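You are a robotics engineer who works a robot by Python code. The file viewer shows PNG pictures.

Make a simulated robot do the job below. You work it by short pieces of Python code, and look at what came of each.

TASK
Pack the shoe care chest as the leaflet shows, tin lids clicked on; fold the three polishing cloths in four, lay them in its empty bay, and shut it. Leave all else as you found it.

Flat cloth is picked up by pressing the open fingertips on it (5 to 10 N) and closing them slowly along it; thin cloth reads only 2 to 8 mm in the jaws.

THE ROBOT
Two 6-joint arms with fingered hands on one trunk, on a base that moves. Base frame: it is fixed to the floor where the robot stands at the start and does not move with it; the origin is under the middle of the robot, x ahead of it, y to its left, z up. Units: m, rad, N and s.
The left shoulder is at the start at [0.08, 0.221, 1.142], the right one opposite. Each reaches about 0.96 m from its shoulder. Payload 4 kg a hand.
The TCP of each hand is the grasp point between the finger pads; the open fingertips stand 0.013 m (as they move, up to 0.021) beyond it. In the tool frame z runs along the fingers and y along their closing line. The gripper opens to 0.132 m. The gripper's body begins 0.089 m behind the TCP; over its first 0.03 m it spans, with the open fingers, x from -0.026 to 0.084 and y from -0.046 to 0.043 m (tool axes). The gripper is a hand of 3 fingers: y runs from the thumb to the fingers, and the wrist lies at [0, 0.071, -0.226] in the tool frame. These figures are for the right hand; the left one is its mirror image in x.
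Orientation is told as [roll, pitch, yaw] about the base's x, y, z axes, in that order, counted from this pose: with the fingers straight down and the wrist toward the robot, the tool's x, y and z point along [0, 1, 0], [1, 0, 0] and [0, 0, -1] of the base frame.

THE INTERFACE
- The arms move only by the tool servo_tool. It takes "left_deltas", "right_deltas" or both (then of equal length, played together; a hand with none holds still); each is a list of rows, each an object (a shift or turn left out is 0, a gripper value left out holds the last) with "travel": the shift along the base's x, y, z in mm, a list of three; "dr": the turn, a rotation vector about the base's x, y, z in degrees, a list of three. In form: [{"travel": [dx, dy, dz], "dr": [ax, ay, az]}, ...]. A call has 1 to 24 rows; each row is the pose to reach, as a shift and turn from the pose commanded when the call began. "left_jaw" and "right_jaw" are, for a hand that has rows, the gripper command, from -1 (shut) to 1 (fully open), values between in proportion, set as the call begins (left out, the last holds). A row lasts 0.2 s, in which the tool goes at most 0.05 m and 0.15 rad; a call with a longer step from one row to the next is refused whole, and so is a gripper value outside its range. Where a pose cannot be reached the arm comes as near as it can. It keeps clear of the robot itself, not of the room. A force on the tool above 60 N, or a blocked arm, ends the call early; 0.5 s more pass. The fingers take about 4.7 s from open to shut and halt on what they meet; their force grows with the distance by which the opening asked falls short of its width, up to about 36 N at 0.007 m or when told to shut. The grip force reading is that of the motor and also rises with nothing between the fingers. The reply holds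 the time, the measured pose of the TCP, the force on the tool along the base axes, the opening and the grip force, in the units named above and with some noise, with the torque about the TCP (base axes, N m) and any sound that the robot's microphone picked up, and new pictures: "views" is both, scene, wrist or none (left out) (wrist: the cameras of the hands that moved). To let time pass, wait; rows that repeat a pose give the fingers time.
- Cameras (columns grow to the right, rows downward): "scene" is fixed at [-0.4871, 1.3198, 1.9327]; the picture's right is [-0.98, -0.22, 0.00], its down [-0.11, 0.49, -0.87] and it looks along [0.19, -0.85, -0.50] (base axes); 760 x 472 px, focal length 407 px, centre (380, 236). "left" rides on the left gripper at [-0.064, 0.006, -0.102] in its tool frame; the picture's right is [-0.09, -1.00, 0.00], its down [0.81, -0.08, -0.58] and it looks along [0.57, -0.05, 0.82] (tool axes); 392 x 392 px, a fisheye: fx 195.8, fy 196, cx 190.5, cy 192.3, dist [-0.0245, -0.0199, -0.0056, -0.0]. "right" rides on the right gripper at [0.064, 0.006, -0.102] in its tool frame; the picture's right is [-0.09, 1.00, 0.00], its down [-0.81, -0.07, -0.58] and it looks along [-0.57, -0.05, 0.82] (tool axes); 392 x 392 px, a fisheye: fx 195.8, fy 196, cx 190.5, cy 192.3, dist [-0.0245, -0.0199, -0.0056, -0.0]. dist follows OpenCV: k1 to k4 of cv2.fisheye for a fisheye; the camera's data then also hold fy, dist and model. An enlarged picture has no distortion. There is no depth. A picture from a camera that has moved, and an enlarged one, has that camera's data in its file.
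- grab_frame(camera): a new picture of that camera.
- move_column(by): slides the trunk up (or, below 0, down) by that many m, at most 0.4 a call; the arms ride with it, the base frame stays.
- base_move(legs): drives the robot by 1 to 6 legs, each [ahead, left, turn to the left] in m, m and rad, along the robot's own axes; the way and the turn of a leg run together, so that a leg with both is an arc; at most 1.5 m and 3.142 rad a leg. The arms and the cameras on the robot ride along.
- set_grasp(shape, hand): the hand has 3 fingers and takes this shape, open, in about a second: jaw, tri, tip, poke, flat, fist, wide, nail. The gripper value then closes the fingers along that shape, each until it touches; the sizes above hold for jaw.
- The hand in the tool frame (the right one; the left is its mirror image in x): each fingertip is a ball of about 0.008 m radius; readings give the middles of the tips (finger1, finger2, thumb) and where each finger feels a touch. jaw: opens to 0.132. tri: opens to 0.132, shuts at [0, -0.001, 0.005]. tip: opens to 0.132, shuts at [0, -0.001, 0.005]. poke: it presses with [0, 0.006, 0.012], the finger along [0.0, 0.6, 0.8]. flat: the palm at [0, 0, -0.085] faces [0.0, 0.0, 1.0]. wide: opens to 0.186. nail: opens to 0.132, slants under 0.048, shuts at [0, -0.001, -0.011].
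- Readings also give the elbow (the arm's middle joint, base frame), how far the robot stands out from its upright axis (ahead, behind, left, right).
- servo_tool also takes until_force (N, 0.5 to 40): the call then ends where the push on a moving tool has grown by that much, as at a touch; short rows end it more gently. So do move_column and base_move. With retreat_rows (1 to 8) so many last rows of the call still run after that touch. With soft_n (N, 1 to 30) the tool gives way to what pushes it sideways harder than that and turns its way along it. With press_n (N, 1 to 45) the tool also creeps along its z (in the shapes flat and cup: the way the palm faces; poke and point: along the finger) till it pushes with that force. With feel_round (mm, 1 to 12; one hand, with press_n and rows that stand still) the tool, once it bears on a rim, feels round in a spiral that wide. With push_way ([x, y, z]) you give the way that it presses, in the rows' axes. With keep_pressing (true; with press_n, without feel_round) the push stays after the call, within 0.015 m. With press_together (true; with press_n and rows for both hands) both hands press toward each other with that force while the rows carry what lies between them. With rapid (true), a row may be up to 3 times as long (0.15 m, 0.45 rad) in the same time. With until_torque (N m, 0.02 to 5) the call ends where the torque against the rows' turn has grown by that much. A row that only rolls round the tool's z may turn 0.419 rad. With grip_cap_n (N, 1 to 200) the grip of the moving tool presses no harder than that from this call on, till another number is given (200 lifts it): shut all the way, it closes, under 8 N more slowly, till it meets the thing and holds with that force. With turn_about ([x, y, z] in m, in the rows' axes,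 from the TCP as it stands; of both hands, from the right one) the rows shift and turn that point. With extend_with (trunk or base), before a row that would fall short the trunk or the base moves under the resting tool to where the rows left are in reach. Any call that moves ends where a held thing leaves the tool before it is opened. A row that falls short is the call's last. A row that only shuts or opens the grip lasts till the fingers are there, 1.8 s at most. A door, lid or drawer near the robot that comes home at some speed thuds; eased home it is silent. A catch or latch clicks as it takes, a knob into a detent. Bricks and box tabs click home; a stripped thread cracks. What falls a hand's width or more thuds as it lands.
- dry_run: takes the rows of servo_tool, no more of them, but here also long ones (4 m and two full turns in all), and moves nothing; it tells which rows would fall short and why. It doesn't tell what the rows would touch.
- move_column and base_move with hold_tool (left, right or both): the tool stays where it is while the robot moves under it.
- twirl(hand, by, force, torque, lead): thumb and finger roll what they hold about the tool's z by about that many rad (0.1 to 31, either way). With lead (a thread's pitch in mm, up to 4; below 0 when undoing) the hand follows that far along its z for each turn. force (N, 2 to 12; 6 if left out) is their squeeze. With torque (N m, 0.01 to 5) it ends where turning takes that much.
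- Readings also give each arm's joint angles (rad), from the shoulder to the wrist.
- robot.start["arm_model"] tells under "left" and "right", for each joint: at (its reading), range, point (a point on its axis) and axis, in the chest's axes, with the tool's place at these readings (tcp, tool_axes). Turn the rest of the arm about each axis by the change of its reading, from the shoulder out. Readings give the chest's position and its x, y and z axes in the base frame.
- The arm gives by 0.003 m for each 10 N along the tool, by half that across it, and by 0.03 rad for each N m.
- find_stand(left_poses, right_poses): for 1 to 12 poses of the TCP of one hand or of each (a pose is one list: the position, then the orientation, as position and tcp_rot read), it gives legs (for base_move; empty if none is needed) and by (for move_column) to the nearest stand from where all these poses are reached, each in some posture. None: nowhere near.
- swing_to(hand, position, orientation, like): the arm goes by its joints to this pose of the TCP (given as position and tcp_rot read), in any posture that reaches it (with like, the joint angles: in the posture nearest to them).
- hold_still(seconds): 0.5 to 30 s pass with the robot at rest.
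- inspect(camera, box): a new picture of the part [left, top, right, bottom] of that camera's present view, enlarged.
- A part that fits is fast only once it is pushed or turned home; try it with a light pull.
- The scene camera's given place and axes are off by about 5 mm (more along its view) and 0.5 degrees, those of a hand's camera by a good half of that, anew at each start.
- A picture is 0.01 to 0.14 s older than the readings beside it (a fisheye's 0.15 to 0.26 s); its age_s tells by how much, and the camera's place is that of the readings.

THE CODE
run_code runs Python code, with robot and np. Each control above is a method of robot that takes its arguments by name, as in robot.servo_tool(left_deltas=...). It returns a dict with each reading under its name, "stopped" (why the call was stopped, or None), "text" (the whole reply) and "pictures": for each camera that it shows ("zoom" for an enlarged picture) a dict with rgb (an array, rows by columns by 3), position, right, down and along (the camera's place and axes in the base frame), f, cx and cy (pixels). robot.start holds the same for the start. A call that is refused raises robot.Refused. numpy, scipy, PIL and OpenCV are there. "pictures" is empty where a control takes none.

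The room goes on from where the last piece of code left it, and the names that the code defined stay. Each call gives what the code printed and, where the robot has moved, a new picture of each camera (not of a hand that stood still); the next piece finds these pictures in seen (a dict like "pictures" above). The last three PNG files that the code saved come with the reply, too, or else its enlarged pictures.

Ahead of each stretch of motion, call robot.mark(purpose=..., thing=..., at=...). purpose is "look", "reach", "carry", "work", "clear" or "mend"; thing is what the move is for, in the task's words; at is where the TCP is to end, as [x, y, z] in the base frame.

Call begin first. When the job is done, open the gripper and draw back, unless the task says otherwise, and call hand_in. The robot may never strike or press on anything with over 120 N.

Request:
begin()

```text
The code runs in /workdir/runs/start0.
time: 0.0
left_position: [0.7281, 0.2203, 0.5726]
left_tcp_rot: [0.0, -0.499, 0.0]
left_ft_force: [0.0, 0.0, 0.0]
left_moment: [0.0, 0.0, 0.0]
left_width: 0.1318
left_gripper_force: 0.0
left_shape: jaw
left_fingertips: [[-0.0122, 0.074, 0.0044], [0.0122, 0.0735, 0.0058], [-0.0002, -0.0744, 0.0038]]
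left_joint angles: [0.0, 0.665, 0.0, 0.831, 0.0, -1.691, 0.0]
left_elbow: [0.341, 0.221, 0.87]
right_position: [0.234, -0.3423, 1.2006]
right_tcp_rot: [0.0, 0.004, 0.0]
right_ft_force: [0.0, 0.0, 0.0]
right_moment: [0.0, 0.0, 0.0]
right_width: 0.1318
right_gripper_force: 0.0
right_shape: jaw
right_fingertips: [[0.0113, 0.0739, 0.0052], [-0.0116, 0.0745, 0.0048], [-0.0002, -0.0756, 0.0041]]
right_joint angles: [0.499, 1.375, 0.0, 2.244, 0.347, 2.005, -0.243]
right_elbow: [0.41, -0.4, 1.106]
trunk travel left (down, up): [-0.394, 0.446]
robot x, y, heading: [0.0024, -0.0034, -0.003]
stands out: [0.81, 0.29, 0.29, 0.48]
chest position: [0.0036, -0.0008, 1.1414]
chest axes: [[1.0, 0.0, -0.0032], [0.0, 1.0, 0.0007], [0.0032, -0.0007, 1.0]]
at 0 s; pictures: scene, right, left
```

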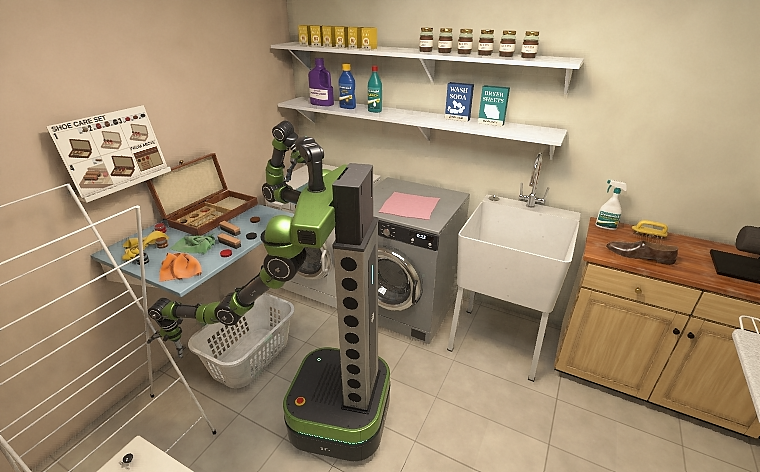

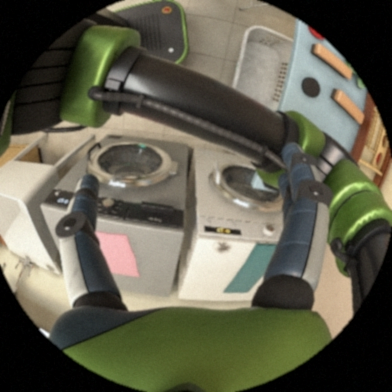

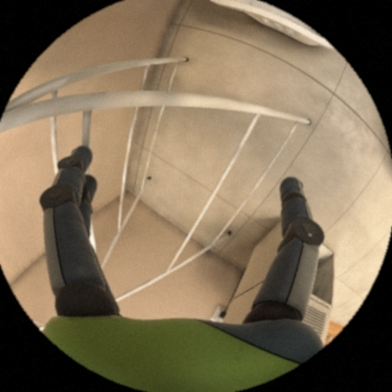

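```python
r=robot.inspect(camera="scene",box=[40,95,180,210])
from PIL import Image
Image.fromarray(r['pictures']['zoom']['rgb']).save('leaf.png')
r2=robot.inspect(camera="scene",box=[85,145,290,305])
Image.fromarray(r2['pictures']['zoom']['rgb']).save('table.png')
print(r['text'])
print({k:(v if k!='rgb' else v.shape) for k,v in r2['pictures']['zoom'].items()})
print(robot.start.keys())
print(robot.start['arm_model'])
```

```text
4.10 times; it has an f, cx and cy of its own
{'position': array([-0.4871,  1.3198,  1.9327]), 'right': array([-0.9763, -0.2164,  0.    ]), 'down': array([-0.1083,  0.4886, -0.8657]), 'along': array([ 0.1874, -0.8452, -0.5005]), 'f': 1200.4, 'cx': 947.9, 'cy': 268.4, 'age_s': 0.05, 'rgb': (472, 760, 3)}
dict_keys(['stopped', 'text', 'time', 'left_position', 'left_tcp_rot', 'left_ft_force', 'left_moment', 'left_width', 'left_gripper_force', 'left_shape', 'left_fingertips', 'left_joint angles', 'left_elbow', 'right_position', 'right_tcp_rot', 'right_ft_force', 'right_moment', 'right_width', 'right_gripper_force', 'right_shape', 'right_fingertips', 'right_joint angles', 'right_elbow', 'trunk travel left (down, up)', 'robot x, y, heading', 'stands out', 'chest position', 'chest axes', 'pictures', 'arm_model'])
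{'left': {'at': [-0.00017, 0.66567, 0.0, 0.83043, 0.0, -1.69192, 0.0], 'range': [[-1.8675, 1.8675], [-1.15192, 2.16421], [0.0, 0.0], [0.03491, 2.56563], [-2.86234, 2.86234], [-2.00713, 2.00713], [-3.00197, 3.00197]], 'point': [[0.076, 0.2217, 0.1038], [0.0764, 0.2216, 0.0002], [0.1461, 0.2215, -0.088], [0.3387, 0.2214, -0.2704], [0.4451, 0.2213, -0.3161], [0.6771, 0.2212, -0.3327], [0.6637, 0.2212, -0.4014]], 'axis': [[-0.0032, 0.0007, 1.0], [-0.0002, -1.0, 0.0007], [0.0, 0.0, 0.0], [-0.0002, -1.0, 0.0007], [-0.9974, 0.0003, 0.0714], [-0.0002, -1.0, 0.0007], [0.1915, 0.0007, 0.9815]], 'slides': [False, False, False, False, False, False, False], 'tcp': [0.7245, 0.2211, -0.5643], 'tool_axes': [[0.0002, 1.0, -0.0007], [0.875, 0.0002, 0.4842], [0.4842, -0.0007, -0.875]]}, 'right': {'at': [0.49829, 1.37532, 0.0, 2.24397, 0.34732, 2.00469, -0.24347], 'range': [[-1.8675, 1.8675], [-1.15192, 2.16421], [0.0, 0.0], [0.03491, 2.56563], [-2.86234, 2.86234], [-2.00713, 2.00713], [-3.00197, 3.00197]], 'point': [[0.076, -0.22, 0.1041], [0.0764, -0.22, 0.0005], [0.1734, -0.2728, -0.021], [0.4061, -0.3994, -0.0339], [0.3911, -0.3914, 0.0807], [0.2966, -0.3402, 0.2869], [0.2517, -0.3403, 0.2332]], 'axis': [[0.0032, -0.0007, -1.0], [-0.4779, -0.8784, -0.0009], [0.0, 0.0, 0.0], [-0.4779, -0.8784, -0.0009], [-0.4066, 0.2203, 0.8867], [-0.1844, -0.9703, 0.1565], [-0.641, -0.002, -0.7675]], 'slides': [False, False, False, False, False, False, False], 'tcp': [0.2264, -0.3407, 0.0611], 'tool_axes': [[-0.0007, 1.0, -0.0021], [1.0, 0.0007, 0.0023], [0.0023, -0.0021, -1.0]]}}
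at 0 s; pictures: leaf.png, table.png
```

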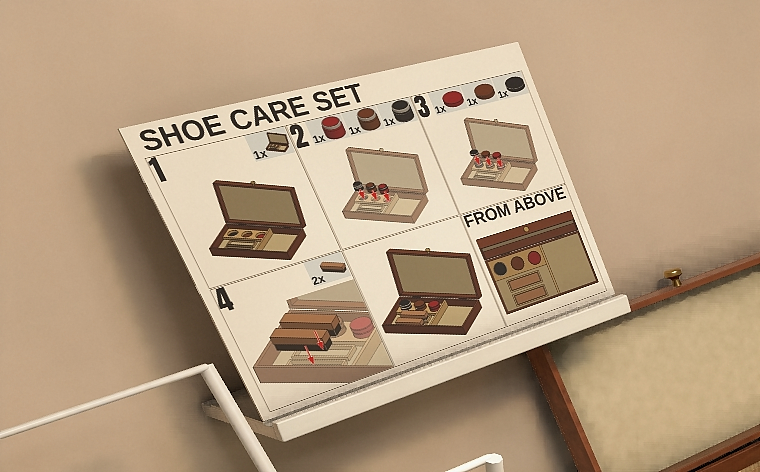

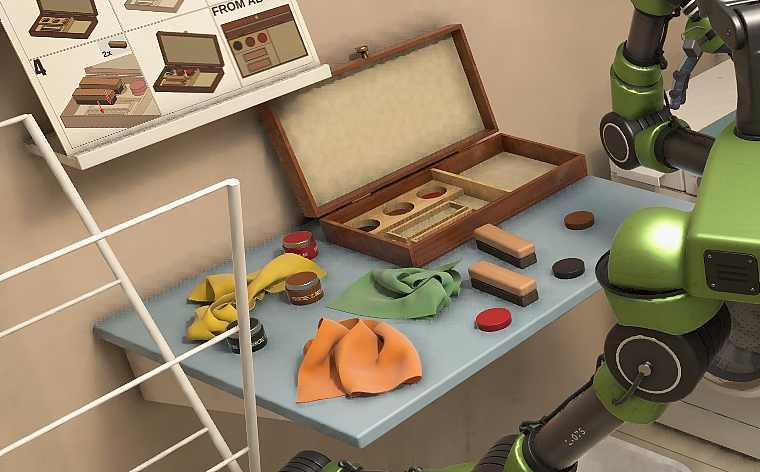

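```python
def zoom(cam,box,name=None):
    r=robot.inspect(camera=cam,box=box)
    p=r['pictures']['zoom']
    if name: Image.fromarray(p['rgb']).save(name)
    return p
z1=zoom('scene',[85,105,170,165],'a.png')
z2=zoom('scene',[65,145,170,205],'b.png')
z3=zoom('scene',[150,170,262,240],'c.png')
print({k:(v if k!='rgb' else v.shape) for k,v in robot.start['pictures']['scene'].items()})
```

```text
{'position': array([-0.4871,  1.3198,  1.9327]), 'right': array([-0.9763, -0.2164,  0.    ]), 'down': array([-0.1083,  0.4886, -0.8657]), 'along': array([ 0.1874, -0.8452, -0.5005]), 'f': 406.9, 'cx': 380.0, 'cy': 236.0, 'age_s': 0.05, 'rgb': (472, 760, 3)}
at 0 s; pictures: a.png, b.png, c.png
```

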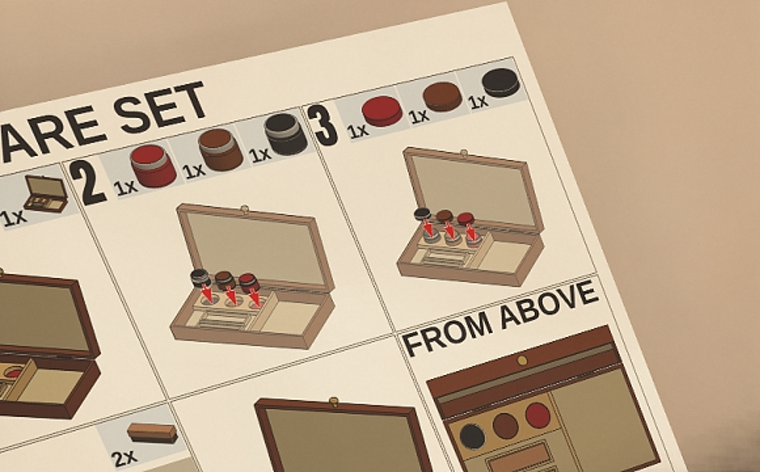

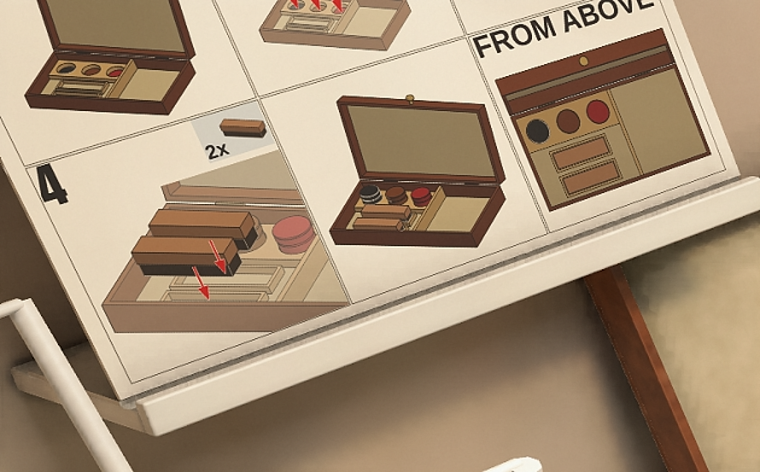

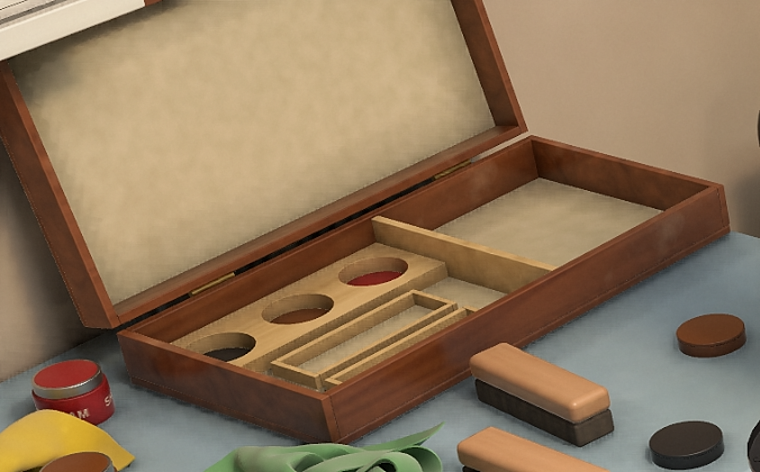

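```python
z4=zoom('scene',[110,215,215,285],'a.png')
z5=zoom('scene',[180,205,290,275],'b.png')
z6=zoom('scene',[60,150,420,440],'c.png')
```

```text
at 0 s; pictures: a.png, b.png, c.png
```

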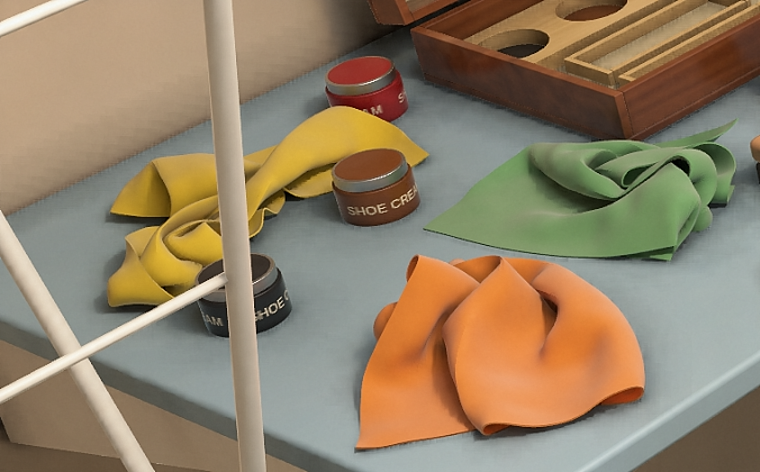

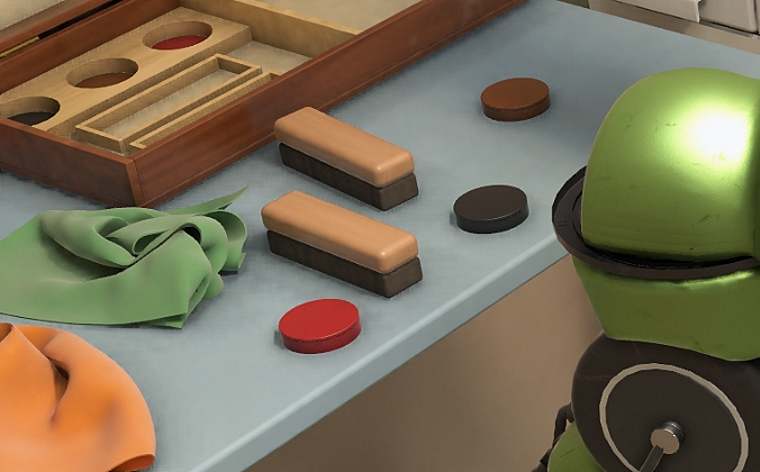

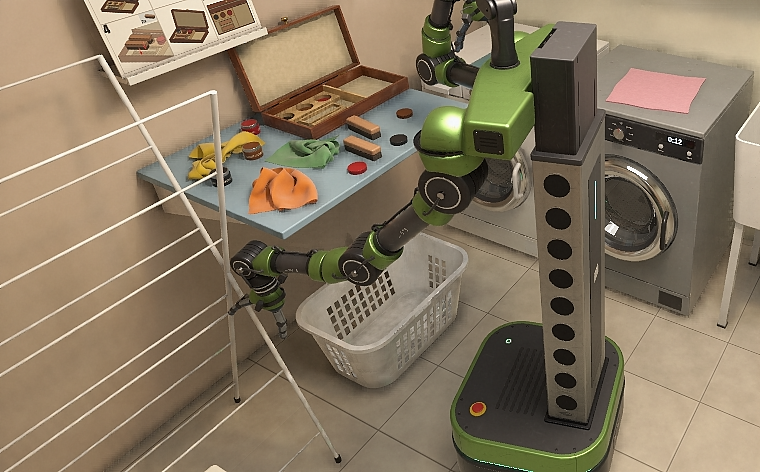

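```python
import cv2
from scipy.spatial.transform import Rotation as Rot
def ray(p,u,v):
    if p.get('dist') is not None and 'fish' in str(p.get('model','')):
        K=np.array([[p['f'],0,p['cx']],[0,p.get('fy',p['f']),p['cy']],[0,0,1.]])
        xd=np.array([(u-p['cx'])/p['f'],(v-p['cy'])/p.get('fy',p['f'])])
        td=np.linalg.norm(xd); k=np.array(p['dist']); t=td
        for _ in range(30):
            f=t*(1+k[0]*t**2+k[1]*t**4+k[2]*t**6+k[3]*t**8)-td
            df=1+3*k[0]*t**2+5*k[1]*t**4+7*k[2]*t**6+9*k[3]*t**8
            t-=f/df
        s=np.sin(t)/max(td,1e-9)
        d=xd[0]*s*np.array(p['right'])+xd[1]*s*np.array(p['down'])+np.cos(t)*np.array(p['along'])
    else:
        d=(u-p['cx'])/p['f']*np.array(p['right'])+(v-p['cy'])/p['f']*np.array(p['down'])+np.array(p['along'])
    return np.array(p['position']),d/np.linalg.norm(d)
def onz(p,u,v,z):
    o,d=ray(p,u,v); return o+d*(z-o[2])/d[2]
def tri(obs):
    A=np.zeros((3,3));b=np.zeros(3);R=[]
    for p,u,v in obs:
        o,d=ray(p,u,v);M=np.eye(3)-np.outer(d,d);A+=M;b+=M@o;R.append((o,M))
    x=np.linalg.solve(A,b)
    return x,[round(float(np.linalg.norm(M@(x-o))),4) for o,M in R]
def proj(p,X):
    X=np.atleast_2d(np.array(X,float))-np.array(p['position'])
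    c=np.stack([X@np.array(p['right']),X@np.array(p['down']),X@np.array(p['along'])],1)
    if p.get('dist') is not None and 'fish' in str(p.get('model','')):
        r=np.hypot(c[:,0],c[:,1]);t=np.arctan2(r,c[:,2]);k=p['dist']
        td=t*(1+k[0]*t**2+k[1]*t**4+k[2]*t**6+k[3]*t**8)
        s=td/np.maximum(r,1e-9)
        return np.stack([p['cx']+p['f']*c[:,0]*s,p['cy']+p.get('fy',p['f'])*c[:,1]*s],1)
    return np.stack([p['cx']+p['f']*c[:,0]/c[:,2],p['cy']+p['f']*c[:,1]/c[:,2]],1)
np.set_printoptions(precision=4,suppress=True)
pr=robot.start['pictures']['right']
print({k:(v if k!='rgb' else v.shape) for k,v in pr.items()})
zr=zoom('right',[270,10,385,150],'a.png')
print({k:(v if k!='rgb' else v.shape) for k,v in zr.items()})
zl=zoom('left',[40,20,350,330],'b.png')
```

```text
{'position': array([ 0.2407, -0.2778,  1.3024]), 'right': array([ 0.9956, -0.0928, -0.0032]), 'down': array([-0.0741, -0.8147,  0.5752]), 'along': array([-0.0559, -0.5724, -0.8181]), 'f': 195.8, 'cx': 190.5, 'cy': 192.3, 'fy': 196.0, 'dist': array([-0.0245, -0.0199, -0.0056, -0.    ]), 'model': 'fisheye', 'age_s': 0.235, 'rgb': (392, 392, 3)}
{'position': array([ 0.2407, -0.2778,  1.3024]), 'right': array([ 0.9956, -0.0928, -0.0032]), 'down': array([-0.0741, -0.8147,  0.5752]), 'along': array([-0.0559, -0.5724, -0.8181]), 'f': 205.2, 'cx': -48.2, 'cy': 439.8, 'age_s': 0.235, 'rgb': (392, 392, 3)}
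at 0 s; pictures: a.png, b.png
```

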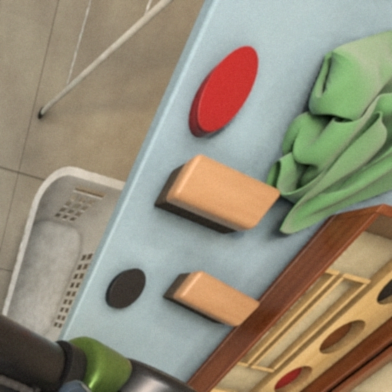

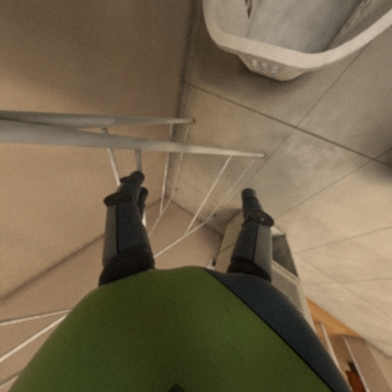

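```python
print(tri([(z5,491,204),(zr,127,287)]))
print(tri([(z5,319,320),(zr,229,87)]))
S=robot.start['pictures']['scene']
T=r2['pictures']['zoom']
for z in (0.74,0.78,0.82):
  print(z)
  for n,(u,v) in dict(tabFL=(360,440),tabBL=(95,326),tabBRish=(590,176),tabfront=(600,283),chestFL=(413,272),chestBL=(325,243),chestFR=(587,178)).items():
    print(' ',n,onz(T,u,v,z))
```

```text
(array([ 0.5304, -0.2909,  0.8948]), [0.0105, 0.0105])
(array([ 0.5721, -0.1158,  0.8935]), [0.0093, 0.0093])
0.74
  tabFL [0.7549 0.0409 0.74  ]
  tabBL [ 1.4402 -0.1501  0.74  ]
  tabBRish [ 0.8512 -0.9297  0.74  ]
  tabfront [ 0.6076 -0.4926  0.74  ]
  chestFL [ 0.9878 -0.4519  0.74  ]
  chestBL [ 1.2352 -0.5187  0.74  ]
  chestFR [ 0.8529 -0.9185  0.74  ]
0.78
  tabFL [0.7133 0.0838 0.78  ]
  tabBL [ 1.3755 -0.1008  0.78  ]
  tabBRish [ 0.8063 -0.8543  0.78  ]
  tabfront [ 0.5709 -0.4318  0.78  ]
  chestFL [ 0.9383 -0.3924  0.78  ]
  chestBL [ 1.1775 -0.457   0.78  ]
  chestFR [ 0.808  -0.8435  0.78  ]
0.82
  tabFL [0.6716 0.1267 0.82  ]
  tabBL [ 1.3109 -0.0515  0.82  ]
  tabBRish [ 0.7614 -0.7788  0.82  ]
  tabfront [ 0.5342 -0.371   0.82  ]
  chestFL [ 0.8888 -0.333   0.82  ]
  chestBL [ 1.1197 -0.3953  0.82  ]
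  chestFR [ 0.7631 -0.7684  0.82  ]
at 0 s; pictures: none, as the robot has not moved
```

```python
z=0.88
for n,(u,v) in dict(tabFL=(360,440),tabBL=(95,326),tabBRish=(590,176),tabR2=(690,203),tabfront=(600,283),chestFL=(413,272),chestBL=(325,243),chestFR=(587,178)).items():
    print(' ',n,onz(T,u,v,z))
for n,(u,v,h) in dict(red=(298,240,.035),brown=(302,281,.035),black=(245,327,.035),rl=(493,317,.012),bl=(568,266,.012),brl=(579,219,.012),b1=(504,239,.04),b2=(502,277,.04),
   orange=(360,360,.01),green=(400,292,.01),yellow=(250,290,.01)).items():
    print(' ',n,onz(T,u,v,z+h))
# floor things
for n,(u,v) in dict(rackfoot1=(214,432),rackfoot2=(152,400),basket=(237,388),basket2=(283,345),basket3=(203,362),wm1=(425,343),wm2=(378,325),base=(345,462)).items():
    print(n,onz(S,u,v,0))
for n,(u,v) in dict(basketrim1=(188,343),rim2=(228,366),rim3=(294,307),rim4=(262,292)).items():
    print(n,onz(S,u,v,0.28))
za=zoom('scene',[130,270,330,440],'a.png')
zb=zoom('scene',[0,160,260,472],'b.png')
zc=zoom('scene',[230,100,420,320],'c.png')
```

```text
tabFL [0.6091 0.191  0.88  ]
  tabBL [1.2139 0.0225 0.88  ]
  tabBRish [ 0.6941 -0.6656  0.88  ]
  tabR2 [ 0.4488 -0.5967  0.88  ]
  tabfront [ 0.4791 -0.2798  0.88  ]
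  chestFL [ 0.8146 -0.2439  0.88  ]
  chestBL [ 1.0331 -0.3029  0.88  ]
  chestFR [ 0.6956 -0.6558  0.88  ]
  red [ 1.0363 -0.2482  0.915 ]
  brown [ 0.934  -0.1254  0.915 ]
  black [0.9263 0.0173 0.915 ]
  rl [ 0.5875 -0.1248  0.892 ]
  bl [ 0.5491 -0.3029  0.892 ]
  brl [ 0.6141 -0.4685  0.892 ]
  b1 [ 0.6773 -0.3222  0.92  ]
  b2 [ 0.6107 -0.2018  0.92  ]
  orange [0.7226 0.028  0.89  ]
  green [ 0.784  -0.1648  0.89  ]
  yellow [ 1.0344 -0.1159  0.89  ]
rackfoot1 [0.6368 0.2211 0.    ]
rackfoot2 [1.0847 0.1207 0.    ]
basket [ 0.6625 -0.0563  0.    ]
basket2 [ 0.545 -0.429  0.   ]
basket3 [ 0.9678 -0.1884 -0.    ]
wm1 [-0.3519 -0.6461  0.    ]
wm2 [-0.015  -0.7457 -0.    ]
base [-0.0711  0.2263  0.    ]
basketrim1 [ 0.9192 -0.0752  0.28  ]
rim2 [0.6135 0.0261 0.28  ]
rim3 [ 0.4637 -0.4918  0.28  ]
rim4 [ 0.7281 -0.5878  0.28  ]
at 0 s; pictures: a.png, b.png, c.png
```

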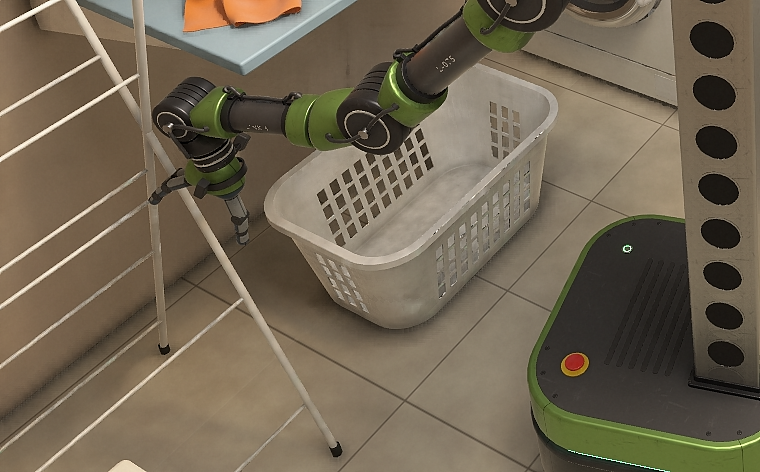

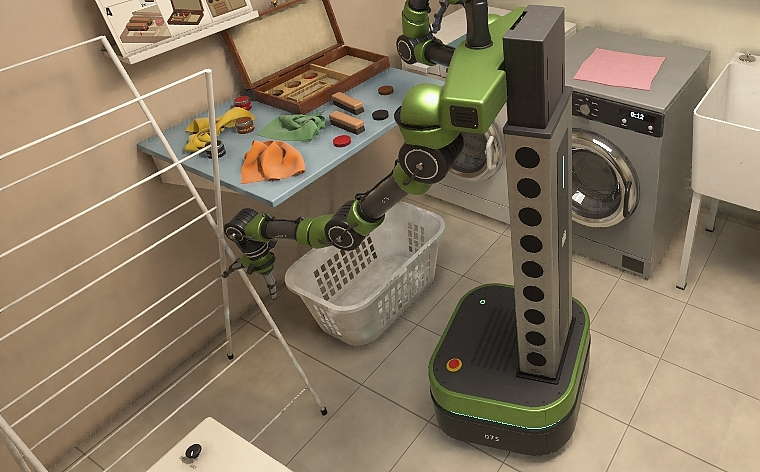

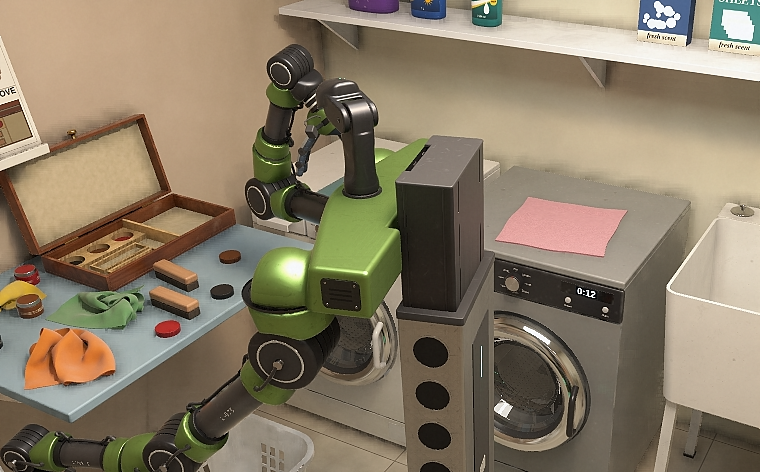

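```python
TH=np.arctan2(-0.266,0.964)
def mkroom(th):
    global TH,U,V,RW
    TH=th;U=np.array([np.cos(th),np.sin(th),0]);V=np.array([-np.sin(th),np.cos(th),0]);RW=np.stack([U,V,[0,0,1]],1)
mkroom(TH)
def toR(p): return np.asarray(p)@RW
def toB(p): return np.asarray(p)@RW.T
def onplane(p,u,v,n,c):
    o,d=ray(p,u,v); n=np.array(n); return o+d*(c-o@n)/(d@n)
print('rack')
for n,(u,v) in dict(f1=(214,432),f2=(152,400),x=(146,314),top1=(68,184),top2=(139,207)).items():
    print(n,toR(onplane(S,u,v,V,0.39)))
L=r['pictures']['zoom']
print('leaflet')
for n,(u,v) in dict(TL=(118,128),TR=(519,42),shelfwallL=(203,402)).items():
    print(n,toR(onplane(L,u,v,U,1.165)))
pL=toR(onplane(L,203,402,U,1.165))
for n,(u,v) in dict(shelfFLb=(283,441),shelfFLt=(277,424),TL=(118,128)).items():
    print(n,toR(onplane(L,u,v,V,pL[1])))
pp=toR(onplane(L,277,424,V,pL[1]))
print('shelfFR',toR(onplane(L,626,295,U,pp[0])))
print('chest')
for n,(u,v) in dict(FLb=(341,446),BLb=(131,383),FRb=(731,231)).items(): print(n,toR(onz(z3,u,v,0.88)))
a=toR(onz(z3,341,446,0.88))
for n,(u,v) in dict(FLt=(329,397),BLt=(116,333),lidBL=(82,326)).items(): print(n,toR(onplane(z3,u,v,V,a[1])))
print('lid top L', toR(onplane(T,262,106,V,a[1])))
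b=toR(onz(z3,731,231,0.88))
print('lid top R', toR(onplane(T,461,24,V,b[1])),toR(onplane(T,452,27,V,b[1])))
print('knob',toR(onplane(T,363,48,V,(a[1]+b[1])/2)))
print('basket')
for n,(u,v) in dict(b1=(395,328),b2=(535,215),b3=(312,282)).items(): print(n,toR(onz(za,u,v,0.0)))
for h in (0.25,0.3):
  for n,(u,v) in dict(r1=(365,265),r2=(555,110),r3=(266,205),r4=(480,185)).items(): print(n,toR(onz(za,u,v,h)))
print('base')
for h in (0.2,0.25):
  for n,(u,v) in dict(r1=(530,370),r2=(600,235),r3=(660,216)).items(): print(n,(onz(za,u,v,h)))
print('wm',toR([-0.3519,-0.6461,0]),toR([-0.015,-0.7457,0]))
```

```text
rack
f1 [0.5415 0.39   0.019 ]
f2 [ 1.0504  0.39   -0.0389]
x [0.7709 0.39   0.7117]
top1 [0.9912 0.39   1.298 ]
top2 [0.5505 0.39   1.2964]
leaflet
TL [1.165  0.3109 1.4887]
TR [ 1.165  -0.1269  1.4884]
shelfwallL [1.165  0.3355 1.2014]
shelfFLb [1.0299 0.3355 1.1853]
shelfFLt [1.0283 0.3355 1.205 ]
TL [1.1062 0.3355 1.5019]
shelfFR [ 1.0283 -0.0844  1.2077]
chest
FLb [ 0.8521 -0.0299  0.88  ]
BLb [ 1.081  -0.0221  0.88  ]
FRb [ 0.8534 -0.4596  0.88  ]
FLt [ 0.8515 -0.0299  0.9231]
BLt [ 1.094  -0.0299  0.9182]
lidBL [ 1.1362 -0.0299  0.9142]
lid top L [ 1.162  -0.0299  1.1258]
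lid top R [ 1.1349 -0.4596  1.1514] [ 1.1632 -0.4596  1.1407]
knob [ 1.1531 -0.2448  1.1658]
basket
b1 [0.6611 0.1269 0.    ]
b2 [ 0.6096 -0.2603  0.    ]
b3 [0.9097 0.1217 0.    ]
r1 [0.6289 0.1768 0.25  ]
r2 [ 0.5927 -0.3548  0.25  ]
r3 [0.9274 0.1564 0.25  ]
r4 [ 0.5806 -0.0921  0.25  ]
r1 [0.5858 0.2055 0.3   ]
r2 [ 0.5507 -0.3103  0.3   ]
r3 [0.8755 0.1857 0.3   ]
r4 [ 0.5389 -0.0554  0.3   ]
base
r1 [0.268  0.1193 0.2   ]
r2 [ 0.2623 -0.2109  0.2   ]
r3 [ 0.1597 -0.2873  0.2   ]
r1 [0.2462 0.1539 0.25  ]
r2 [ 0.2407 -0.1667  0.25  ]
r3 [ 0.141  -0.2409  0.25  ]
wm [-0.1674 -0.7164  0.    ] [ 0.1839 -0.7228  0.    ]
at 0 s; pictures: none, as the robot has not moved
```

```python
from scipy.optimize import least_squares
AM=robot.start['arm_model']
R0=np.array([[0,1,0],[1,0,0],[0,0,-1.]]).T
def rpy2R(rpy): return Rot.from_euler('xyz',rpy).as_matrix()@R0
def R2rpy(R): return Rot.from_matrix(R@R0.T).as_euler('xyz')
def rod(a,t):
    K=np.array([[0,-a[2],a[1]],[a[2],0,-a[0]],[-a[1],a[0],0]]);return np.eye(3)+np.sin(t)*K+(1-np.cos(t))*K@K
MD={}
for h in AM:
    m=AM[h];ax=np.array(m['axis']);n=np.linalg.norm(ax,axis=1);ax=ax/np.where(n>0,n,1)[:,None]
    Ta=np.array(m['tool_axes']).T;u_,_,vt=np.linalg.svd(Ta)
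    MD[h]=dict(at=np.array(m['at']),ax=ax,pt=np.array(m['point']),tcp=np.array(m['tcp']),R=u_@vt,rng=np.array(m['range']))
def fk(h,q):
    m=MD[h];R=np.eye(3);t=np.zeros(3);P=[];A=[]
    for i in range(7):
        P.append(R@m['pt'][i]+t);A.append(R@m['ax'][i])
        if i==2: continue
        Ri=rod(m['ax'][i],q[i]-m['at'][i]);ti=m['pt'][i]-Ri@m['pt'][i]
        t=R@ti+t;R=R@Ri
    return R@m['tcp']+t,R@m['R'],np.array(P),np.array(A)
IDX=[0,1,3,4,5,6]
def ik(h,p,R,q0,it=60):
    m=MD[h];q=np.array(q0,float).copy()
    for k in range(it):
        pp,RR,P,A=fk(h,q)
        e=np.r_[p-pp,0.3*Rot.from_matrix(R@RR.T).as_rotvec()]
        if np.linalg.norm(e)<2e-5:break
        J=np.array([np.r_[np.cross(A[i],pp-P[i]),0.3*A[i]] for i in IDX]).T
        dq=J.T@np.linalg.solve(J@J.T+1e-4*np.eye(6),e)
        s=np.abs(dq).max()
        if s>0.4:dq*=0.4/s
        q[IDX]+=dq;q=np.clip(q,m['rng'][:,0],m['rng'][:,1])
    return q,np.linalg.norm(e)
def ikall(h,p,R):
    sols=[]
    for q5,q6,q7 in [(0,-1.5,0),(1,-1.2,1.5),(-1,-1.2,-1.5),(1,-1.2,-1.5),(-1,-1.2,1.5),(0.3,-1,2.7),(-0.3,-1,-2.7),(2.2,1.3,0),(-2.2,1.3,0),(2.2,1.3,2),(-2.2,1.3,-2),(2.2,1.3,-2),(-2.2,1.3,2)]:
        q,e=ik(h,p,R,[0,0.7,0,1.0,q5,q6,q7],40)
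        if e<1e-3 and not any(np.abs(q-s).max()<0.05 for s in sols): sols.append(q)
    return sols
st=robot.start
for h in ('left','right'):
    p,R,P,A=fk(h,st[h+'_joint angles']);C=np.array(st['chest axes']).T
    print(C@p+st['chest position'],R2rpy(C@R),st[h+'_position'],st[h+'_tcp_rot'])
    print(np.linalg.norm(P[3]-P[1]),np.linalg.norm(P[5]-P[3]))
# reach study: chest-frame, left arm, target straight ahead of shoulder
for dz in (-0.35,-0.45,-0.55):
  print('dz',dz)
  for yaw in (0,45,90,135,170,-45,-90,-135):
    s=''
    for x in np.arange(0.3,0.92,0.05):
        so=ikall('left',np.array([x,0.22,dz]),rpy2R([0,0,np.radians(yaw)]))
        s+=str(len(so))
    print('  yaw',yaw,s)
```

```text
[0.7263 0.2208 0.5748] [-0.    -0.503 -0.   ] [0.7281, 0.2203, 0.5726] [0.0, -0.499, 0.0]
0.37686295917747076 0.34408703840743565
[ 0.2302 -0.3417  1.2014] [-0.0015  0.0008 -0.0006] [0.234, -0.3423, 1.2006] [0.0, 0.004, 0.0]
0.3769214904990163 0.34410395228933344
dz -0.35
  yaw 0 0000000000000
  yaw 45 0000000000000
  yaw 90 0000000022000
  yaw 135 0022222222200
  yaw 170 0000011111110
  yaw -45 0000000000000
  yaw -90 0000000022000
  yaw -135 0022222222200
dz -0.45
  yaw 0 0000000000000
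  yaw 45 0000000000000
  yaw 90 0000002222000
  yaw 135 2222222222200
  yaw 170 0111111111100
  yaw -45 0000000000000
  yaw -90 0000002222000
  yaw -135 2222222222200
dz -0.55
  yaw 0 0000000100000
  yaw 45 0000000200000
  yaw 90 2222222220000
  yaw 135 2222222222000
  yaw 170 1111111111000
  yaw -45 0000000200000
  yaw -90 2222222220000
  yaw -135 2222222222000
at 0 s; pictures: none, as the robot has not moved
```

```python
from scipy.spatial.transform import Slerp
ST=dict(robot.start)
def upd(r):
    global ST
    for k,v in r.items():
        if k not in('pictures',): ST[k]=v
    return r
def pose(h): return toR(np.array(ST[h+'_position'])), RW.T@rpy2R(ST[h+'_tcp_rot'])
def ori(yaw,tilt=0,az=0):
    # room frame; yaw deg about z; fingers lean by tilt deg toward azimuth az
    a=np.radians(az);ax=np.array([np.sin(a),-np.cos(a),0])
    return rod(ax,np.radians(tilt))@rod([0,0,1],np.radians(yaw))@R0
def chest():
    return toR(np.array(ST['chest position'])), RW.T@np.array(ST['chest axes']).T
def plan(h,wps,start=None,smooth=2.0,w=0.135):
    p,R=start if start is not None else pose(h)
    n=10;Ps=[p];Qs=[Rot.from_matrix(R).as_quat()]
    for wp in wps:
        p1=p if wp[0] is None else np.array(wp[0],float);R1=R if len(wp)<2 or wp[1] is None else wp[1];v=wp[2] if len(wp)>2 else 0.045
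        rv=Rot.from_matrix(R1@R.T).as_rotvec()
        T=max(np.linalg.norm(p1-p)/v,np.linalg.norm(rv)/w,wp[3] if len(wp)>3 else 0.1)
        k=int(np.ceil(T*n))
        for i in range(1,k+1):
            Ps.append(p+(p1-p)*i/k);q=(Rot.from_rotvec(rv*i/k)*Rot.from_matrix(R)).as_quat()
            Qs.append(q if q@Qs[-1]>0 else -q)
        p,R=p1,R1
    X=np.c_[np.array(Ps),np.array(Qs)];m=max(1,int(smooth*n))
    Xp=np.r_[np.repeat(X[:1],m-1,0),X,np.repeat(X[-1:],m-1,0)]
    X=np.stack([np.convolve(Xp[:,j],np.ones(m)/m,'valid') for j in range(7)],1)
    N=int(np.ceil((len(X)-1)/n));out=[]
    for i in range(1,N+1):
        x=X[int(round(i*(len(X)-1)/N))];out.append((x[:3],Rot.from_quat(x[3:]).as_matrix()))
    return out
BOX=dict(table=([0.536,-0.457,0.85],[1.17,0.346,0.88]),chest=([0.85,-0.46,0.88],[1.09,-0.025,0.925]),clid=([1.10,-0.46,0.92],[1.17,-0.025,1.16]),
 shelf=([1.025,-0.09,1.18],[1.17,0.34,1.21]),leaf=([1.05,-0.09,1.2],[1.17,0.34,1.5]),wall=([1.17,-2,0],[1.3,2,2.5]),wm=([-0.2,-1.3,0],[0.85,-0.70,0.88]))
SEG=dict(rack1=([0.545,0.39,0],[0.99,0.39,1.3]),rack2=([1.03,0.39,0],[0.55,0.39,1.3]),rack3=([0.55,0.39,1.3],[0.55,1.3,1.3]))
def spheres(h,q,ch):
    p,R,P,A=fk(h,q);c,C=ch;S_=[]
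    for t in np.linspace(0.3,1,4):S_.append(('upper',P[1]+(P[3]-P[1])*t,0.062))
    for t in np.linspace(0.2,0.85,5):S_.append(('fore',P[3]+(P[5]-P[3])*t,0.048))
    S_.append(('wrist',P[5]+A[5]*0.025,0.052));S_.append(('wrist',P[5]-A[5]*0.025,0.052))
    sx=1 if h=='right' else -1
    for t,rr in (([0,0.03,-0.175],0.048),([0,0,-0.125],0.045),([sx*0.064,0.006,-0.108],0.025)):S_.append(('hand',p+R@np.array(t),rr))
    return [(n,c+C@x,rr) for n,x,rr in S_]
def clear(sp):
    o={}
    for n,x,rr in sp:
        for k,(a,b) in BOX.items():
            d=np.linalg.norm(np.maximum(0,np.maximum(np.array(a)-x,x-np.array(b))))-rr
            o[n+'-'+k]=min(o.get(n+'-'+k,9),d)
        for k,(a,b) in SEG.items():
            a=np.array(a);b=np.array(b);t=np.clip((x-a)@(b-a)/((b-a)@(b-a)),0,1)
            o[n+'-'+k]=min(o.get(n+'-'+k,9),np.linalg.norm(a+t*(b-a)-x)-rr-0.01)
    return o
def check(h,rows,q0=None,ch=None,verbose=True,show=False):
    ch=ch or chest();c,C=ch;q=np.array(q0 if q0 is not None else ST[h+'_joint angles']);worst={};emax=0;mm=9;dq=0;Q=[]
    for i,(p,R) in enumerate(rows):
        q1,e=ik(h,C.T@(p-c),C.T@R,q);dq=max(dq,np.abs(q1-q).max());q=q1;emax=max(emax,e);Q.append(q)
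        mg=np.minimum(q-MD[h]['rng'][:,0],MD[h]['rng'][:,1]-q)[IDX];
        if mg.min()<mm:mm=mg.min();mj=(IDX[mg.argmin()],i)
        cl=clear(spheres(h,q,ch))
        for k,d in cl.items():
            if d<worst.get(k,(9,))[0]:worst[k]=(round(d,3),i)
        if show:print(i,p,q.round(2),round(e,4),min(cl.items(),key=lambda t:t[1]))
    if verbose:print(h,'rows',len(rows),'ikerr %.4f'%emax,'margin %.2f'%mm,mj,'dq %.2f'%dq,'qend',q.round(2),[(k,float(v[0]),v[1]) for k,v in sorted(worst.items(),key=lambda t:t[1][0])[:3]])
    return q,emax,mm,Q
def deltas(rows,p0,R0_):
    return [dict(travel=[float(x) for x in toB(p-p0)*1000],dr=[float(x) for x in np.degrees(toB(Rot.from_matrix(R@R0_.T).as_rotvec()))]) for p,R in rows]
def brief(hs=('left','right')):
    for h in hs:
        p,R=pose(h);print(h,'p',p,'z',R[:,2].round(3),'yaw %.1f'%np.degrees(np.arctan2(R[1,1],R[0,1])),'F',toR(np.array(ST[h+'_ft_force'])).round(1),'w',ST[h+'_width'],'g',ST[h+'_gripper_force'],'q',np.round(ST[h+'_joint angles'],2))
def go(left=None,right=None,lj=None,rj=None,quiet=False,**kw):
    rows={h:list(x) for h,x in (('left',left),('right',right)) if x}
    N=max(len(x) for x in rows.values())
    for h in rows: rows[h]+= [rows[h][-1]]*(N-len(rows[h]))
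    base={h:pose(h) for h in rows};nch=int(np.ceil(N/24));k=int(np.ceil(N/nch))
    for i in range(0,N,k):
        a=dict(kw)
        for h in rows:
            a[h+'_deltas']=deltas(rows[h][i:i+k],*base[h]);base[h]=rows[h][min(N,i+k)-1]
        if i==0:
            if lj is not None:a['left_jaw']=float(lj)
            if rj is not None:a['right_jaw']=float(rj)
        r=upd(robot.servo_tool(**a))
        if r['stopped']:print('STOPPED:',r['stopped']);break
    extra=[l for l in r['text'].split('\n') if not any(l.startswith(s) for s in('time','left_','right_','trunk travel','robot x','stands out','chest '))]
    if extra:print(extra)
    if not quiet:brief(rows.keys())
    return r
def mark(purpose,thing,at): robot.mark(purpose=purpose,thing=thing,at=[float(x) for x in toB(np.array(at,float))])
def jaw(w): return float(np.clip(w/0.132*2-1,-1,1))
brief()
HD=-np.degrees(TH)
rowsL=plan('left',[(toR([0.60,0.21,0.58]),ori(HD,42,HD)),(toR([0.46,0.20,0.70]),ori(HD+30,75,HD))])
check('left',rowsL,show=True);
```

```text
left p [0.6433 0.406  0.5726] z [ 0.461  0.127 -0.878] yaw 15.4 F [0. 0. 0.] w 0.1318 g 0.0 q [ 0.    0.66  0.    0.83  0.   -1.69  0.  ]
right p [ 0.3166 -0.2677  1.2006] z [-0.004 -0.001 -1.   ] yaw 15.4 F [0. 0. 0.] w 0.1318 g 0.0 q [ 0.5   1.38  0.    2.24  0.35  2.   -0.24]
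0 [0.6318 0.4019 0.5733] [-0.    0.61  0.    0.93  0.   -1.71  0.  ] 0.0 ('wrist-table', np.float64(-0.002696591833151421))
1 [0.6037 0.3916 0.575 ] [-0.01  0.46  0.    1.17  0.   -1.75  0.01] 0.0 ('wrist-table', np.float64(-0.004530151578461407))
2 [0.5621 0.3764 0.5776] [-0.02  0.27  0.    1.44  0.   -1.75  0.02] 0.0 ('wrist-table', np.float64(0.01661135156113199))
3 [0.5256 0.3632 0.5851] [-0.02  0.11  0.    1.64  0.02 -1.71  0.03] 0.0 ('wrist-table', np.float64(0.06152785459878699))
4 [0.5009 0.3544 0.5997] [-0.   -0.    0.    1.79  0.07 -1.66  0.06] 0.0 ('wrist-table', np.float64(0.10011271377533823))
5 [0.478  0.3463 0.6203] [ 0.02 -0.12  0.    1.93  0.14 -1.59  0.1 ] 0.0 ('wrist-table', np.float64(0.14132857571068363))
6 [0.4575 0.339  0.639 ] [ 0.04 -0.22  0.    2.04  0.21 -1.5   0.12] 0.0 ('hand-table', np.float64(0.1708482670123061))
7 [0.4347 0.3309 0.6597] [ 0.06 -0.33  0.    2.14  0.28 -1.38  0.14] 0.0 ('hand-table', np.float64(0.1819066815395109))
8 [0.4119 0.3228 0.6803] [ 0.07 -0.45  0.    2.22  0.35 -1.25  0.15] 0.0 ('hand-table', np.float64(0.19704118485406374))
9 [0.3965 0.3174 0.6943] [ 0.08 -0.52  0.    2.26  0.4  -1.15  0.15] 0.0 ('hand-table', np.float64(0.20897716573693886))
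10 [0.3902 0.3152 0.7   ] [ 0.08 -0.55  0.    2.28  0.43 -1.11  0.15] 0.0 ('hand-table', np.float64(0.21414838856903998))
left rows 11 ikerr 0.0000 margin 0.26 (5, 2) dq 0.27 qend [ 0.08 -0.55  0.    2.28  0.43 -1.11  0.15] [('wrist-table', -0.005, 1), ('fore-table', -0.0, 0), ('hand-table', 0.067, 1)]
at 0 s; pictures: none, as the robot has not moved
```

```python
pLr=toR([0.47,0.22,0.90]);RLr=RW.T@ori(100,38,0)
rowsL=plan('left',[([0.53,0.395,0.555],ori(HD,40,HD),0.04),([0.43,0.365,0.62],ori(HD+35,62,HD)),(pLr,RLr)])
q,_,_,Q=check('left',rowsL,show=True)
print(robot.dry_run(left_deltas=deltas(rowsL,*pose('left')))['text'])
CH=(np.array([0.25,-0.05,1.36]),np.eye(3))
def reach(h,p,R,ch=None):
    ch=ch or CH;c,C=ch
    so=[s for s in ikall(h,C.T@(np.array(p)-c),C.T@R) if s[5]<0]
    for s in so:
        cl=clear(spheres(h,s,ch));print(h,np.round(p,3),s.round(2),[(k,round(float(v),3)) for k,v in sorted(cl.items(),key=lambda t:t[1])[:3]])
    if not so:print(h,p,'unreachable')
    return so
for p in ([0.888,0.263,0.905],[0.934,0.128,0.905],[1.065,0.036,0.905],[1.04,-0.08,0.915],[1.04,-0.21,0.915]):
    reach('left',p,ori(70,35,-20))
for p in ([0.6,0.036,0.89],[0.61,-0.146,0.89],[1.04,-0.08,0.925],[1.04,-0.21,0.925],[1.04,-0.08,0.99]):
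    reach('right',p,ori(-140,0,0))
reach('right',[0.74,-0.27,1.12],ori(-100,40,0))
```

```text
0 [0.6325 0.405  0.5709] [ 0.    0.62  0.    0.9  -0.   -1.7  -0.  ] 0.0 ('wrist-table', np.float64(0.0006599820831711331))
1 [0.6062 0.4024 0.5668] [ 0.01  0.48  0.    1.11 -0.   -1.72 -0.01] 0.0 ('wrist-table', np.float64(0.005113369188379846))
2 [0.5671 0.3986 0.5608] [ 0.03  0.32  0.    1.33 -0.   -1.71 -0.03] 0.0 ('wrist-table', np.float64(0.022946454251390254))
3 [0.5366 0.3948 0.5594] [ 0.04  0.19  0.    1.48  0.02 -1.68 -0.03] 0.0 ('wrist-table', np.float64(0.05501133213072786))
4 [0.5124 0.3897 0.5664] [ 0.07  0.08  0.    1.62  0.09 -1.64  0.  ] 0.0 ('wrist-table', np.float64(0.0870590648345769))
5 [0.4957 0.3847 0.5773] [ 0.1   0.    0.    1.72  0.17 -1.6   0.05] 0.0 ('wrist-table', np.float64(0.11384560644185104))
6 [0.4772 0.3792 0.5893] [ 0.13 -0.09  0.    1.82  0.26 -1.54  0.09] 0.0 ('wrist-table', np.float64(0.14578403915904112))
7 [0.4606 0.3742 0.6001] [ 0.16 -0.17  0.    1.89  0.34 -1.47  0.12] 0.0 ('wrist-table', np.float64(0.17516574853652117))
8 [0.4425 0.3687 0.6128] [ 0.2  -0.25  0.    1.96  0.42 -1.4   0.15] 0.0 ('hand-table', np.float64(0.18738316284984766))
9 [0.4301 0.3642 0.6331] [ 0.21 -0.3   0.    2.04  0.49 -1.39  0.23] 0.0 ('hand-table', np.float64(0.18053008211468327))
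10 [0.425  0.3611 0.6593] [ 0.22 -0.31  0.    2.13  0.54 -1.45  0.36] 0.0 ('hand-table', np.float64(0.16281108922146506))
11 [0.421  0.3579 0.6908] [ 0.22 -0.29  0.    2.22  0.58 -1.54  0.54] 0.0 ('hand-table', np.float64(0.14486010432589294))
12 [0.4175 0.3551 0.7191] [ 0.22 -0.27  0.    2.29  0.63 -1.61  0.7 ] 0.0 ('hand-table', np.float64(0.13547632333594894))
13 [0.4135 0.352  0.7506] [ 0.23 -0.23  0.    2.37  0.68 -1.68  0.9 ] 0.0 ('hand-table', np.float64(0.1328417108574306))
14 [0.4099 0.3492 0.7789] [ 0.24 -0.19  0.    2.43  0.73 -1.74  1.08] 0.0 ('hand-table', np.float64(0.13328488486163234))
15 [0.4059 0.346  0.8103] [ 0.24 -0.13  0.    2.49  0.79 -1.8   1.29] 0.0 ('hand-table', np.float64(0.14077274005248136))
16 [0.4023 0.3432 0.8387] [ 0.25 -0.07  0.    2.54  0.84 -1.84  1.49] 0.0 ('hand-table', np.float64(0.15322040060411626))
17 [0.3983 0.3401 0.8701] [ 0.27  0.02  0.    2.57  0.89 -1.89  1.72] 0.008 ('hand-table', np.float64(0.16574783436627605))
18 [0.3956 0.338  0.8913] [ 0.27  0.08  0.    2.57  0.93 -1.91  1.88] 0.0195 ('hand-table', np.float64(0.17099066288993142))
19 [0.3945 0.3371 0.9   ] [ 0.28  0.11  0.    2.57  0.95 -1.92  1.94] 0.0234 ('hand-table', np.float64(0.17395037366173022))
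left rows 20 ikerr 0.0234 margin 0.00 (3, 17) dq 0.23 qend [ 0.28  0.11  0.    2.57  0.95 -1.92  1.94] [('wrist-table', 0.001, 0), ('fore-table', 0.003, 0), ('hand-table', 0.072, 0)]
left hand would fall short: row 18, 19, 20 (row 18: joint 3 at its end (1 is at the shoulder); short by 0.017 m and 0.07 rad; the last pose is in reach with the trunk moved by 0.1 m; with extend_with the robot looks for a place from which the rows are in reach)
left fingertips at the last pose, as now bent (base frame): [[0.471, 0.295, 0.896], [0.453, 0.291, 0.882], [0.482, 0.147, 0.906]]
left [0.888 0.263 0.905] [ 0.41  0.36  0.    1.51  0.94 -1.88  0.89] [('fore-rack2', 0.022), ('wrist-rack1', 0.053), ('hand-rack1', 0.056)]
left [0.934 0.128 0.905] [ 0.13  0.38  0.    1.48  0.89 -1.66  1.05] [('hand-table', 0.082), ('wrist-rack1', 0.089), ('upper-table', 0.089)]
left [1.065 0.036 0.905] [-0.04  0.82  0.    0.74  0.87 -1.34  0.92] [('wrist-shelf', 0.04), ('hand-clid', 0.056), ('wrist-leaf', 0.071)]
left [ 1.04  -0.08   0.915] [-0.22  0.77  0.    0.86  0.82 -1.25  1.1 ] [('hand-clid', 0.042), ('hand-chest', 0.047), ('wrist-shelf', 0.055)]
left [ 1.04  -0.21   0.915] [-0.41  1.1   0.    0.21  0.9  -0.89  0.97] [('hand-clid', 0.043), ('hand-chest', 0.048), ('wrist-shelf', 0.056)]
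right [0.6   0.036 0.89 ] [-0.87 -0.04  0.    2.11 -0.11 -1.38 -2.98] [('hand-table', 0.09), ('fore-table', 0.146), ('upper-table', 0.158)]
right [ 0.61  -0.146  0.89 ] [-0.33 -0.31  0.    2.36  0.24 -1.39  2.81] [('hand-table', 0.09), ('fore-table', 0.163), ('wrist-table', 0.179)]
right [ 1.04  -0.08   0.925] [-0.22  0.98  0.    0.61  0.37 -0.98  2.55] [('wrist-shelf', -0.002), ('hand-clid', -0.002), ('wrist-leaf', 0.029)]
right [ 1.04  -0.21   0.925] [-0.02  0.89  0.    0.78  0.46 -1.13  2.38] [('hand-clid', -0.002), ('wrist-clid', 0.06), ('hand-wall', 0.068)]
right [ 1.04 -0.08  0.99] [-0.22  0.98  0.    0.8   0.33 -1.16  2.62] [('hand-shelf', -0.029), ('wrist-shelf', -0.003), ('hand-clid', -0.002)]
right [ 0.74 -0.27  1.12] [ 0.26  0.13  0.    2.56  0.92 -1.87  1.9 ] [('upper-table', 0.108), ('fore-table', 0.147), ('hand-table', 0.291)]
at 0 s; pictures: scene
```

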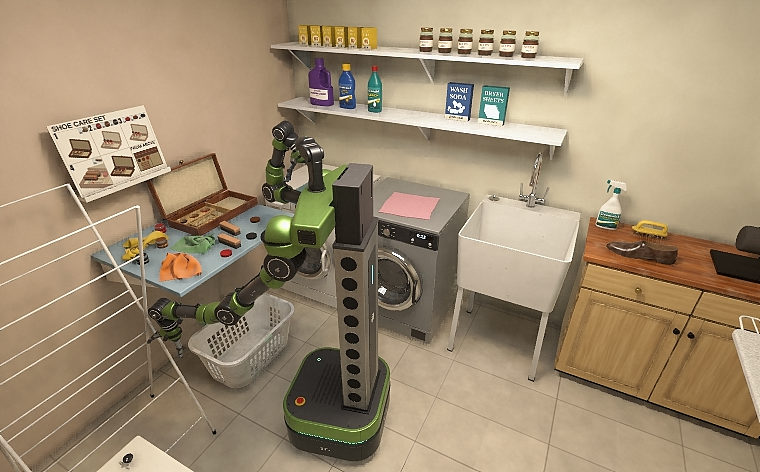

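```python
pLr=toR([0.50,0.20,0.84]);RLr=RW.T@ori(95,38,0)
rowsL=plan('left',[([0.53,0.397,0.552],ori(HD,40,HD),0.04),([0.44,0.365,0.63],ori(HD+40,55,HD)),(pLr,RLr)])
q,e,mm,Q=check('left',rowsL)
assert e<1e-3
mark('clear','left hand out from the drying rack',pLr)
r=go(left=rowsL)
if not r['stopped']:
    mark('reach','tins on the table',pLr+[0,0,0.22])
    r=upd(robot.move_column(by=0.22));print(r['stopped'],r['chest position']);brief()
```

```text
left rows 18 ikerr 0.0000 margin 0.09 (3, 17) dq 0.22 qend [ 0.18  0.01  0.    2.47  0.83 -1.78  1.72] [('wrist-table', 0.001, 0), ('fore-table', 0.003, 0), ('hand-table', 0.072, 0)]
["left joints allow a turn about the tool's z of: [0.175, -1.222]"]
left p [0.4272 0.3261 0.8408] z [ 0.592  0.165 -0.789] yaw 109.4 F [ 0.8  1.2 -1.6] w 0.1318 g 0.1 q [ 0.18  0.    0.    2.48  0.83 -1.79  1.72]
None [0.0025, -0.0009, 1.3617]
left p [0.4273 0.3259 1.0599] z [ 0.592  0.166 -0.789] yaw 109.4 F [ 0.5  1.3 -1.3] w 0.1318 g 0.0 q [ 0.18  0.    0.    2.48  0.83 -1.78  1.72]
right p [ 0.3168 -0.2681  1.4196] z [-0.005 -0.001 -1.   ] yaw 15.4 F [ 0.4  0.7 -0.7] w 0.1318 g 0.0 q [ 0.5   1.37  0.    2.24  0.35  2.01 -0.24]
at 8 s; pictures: scene, right, left
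```

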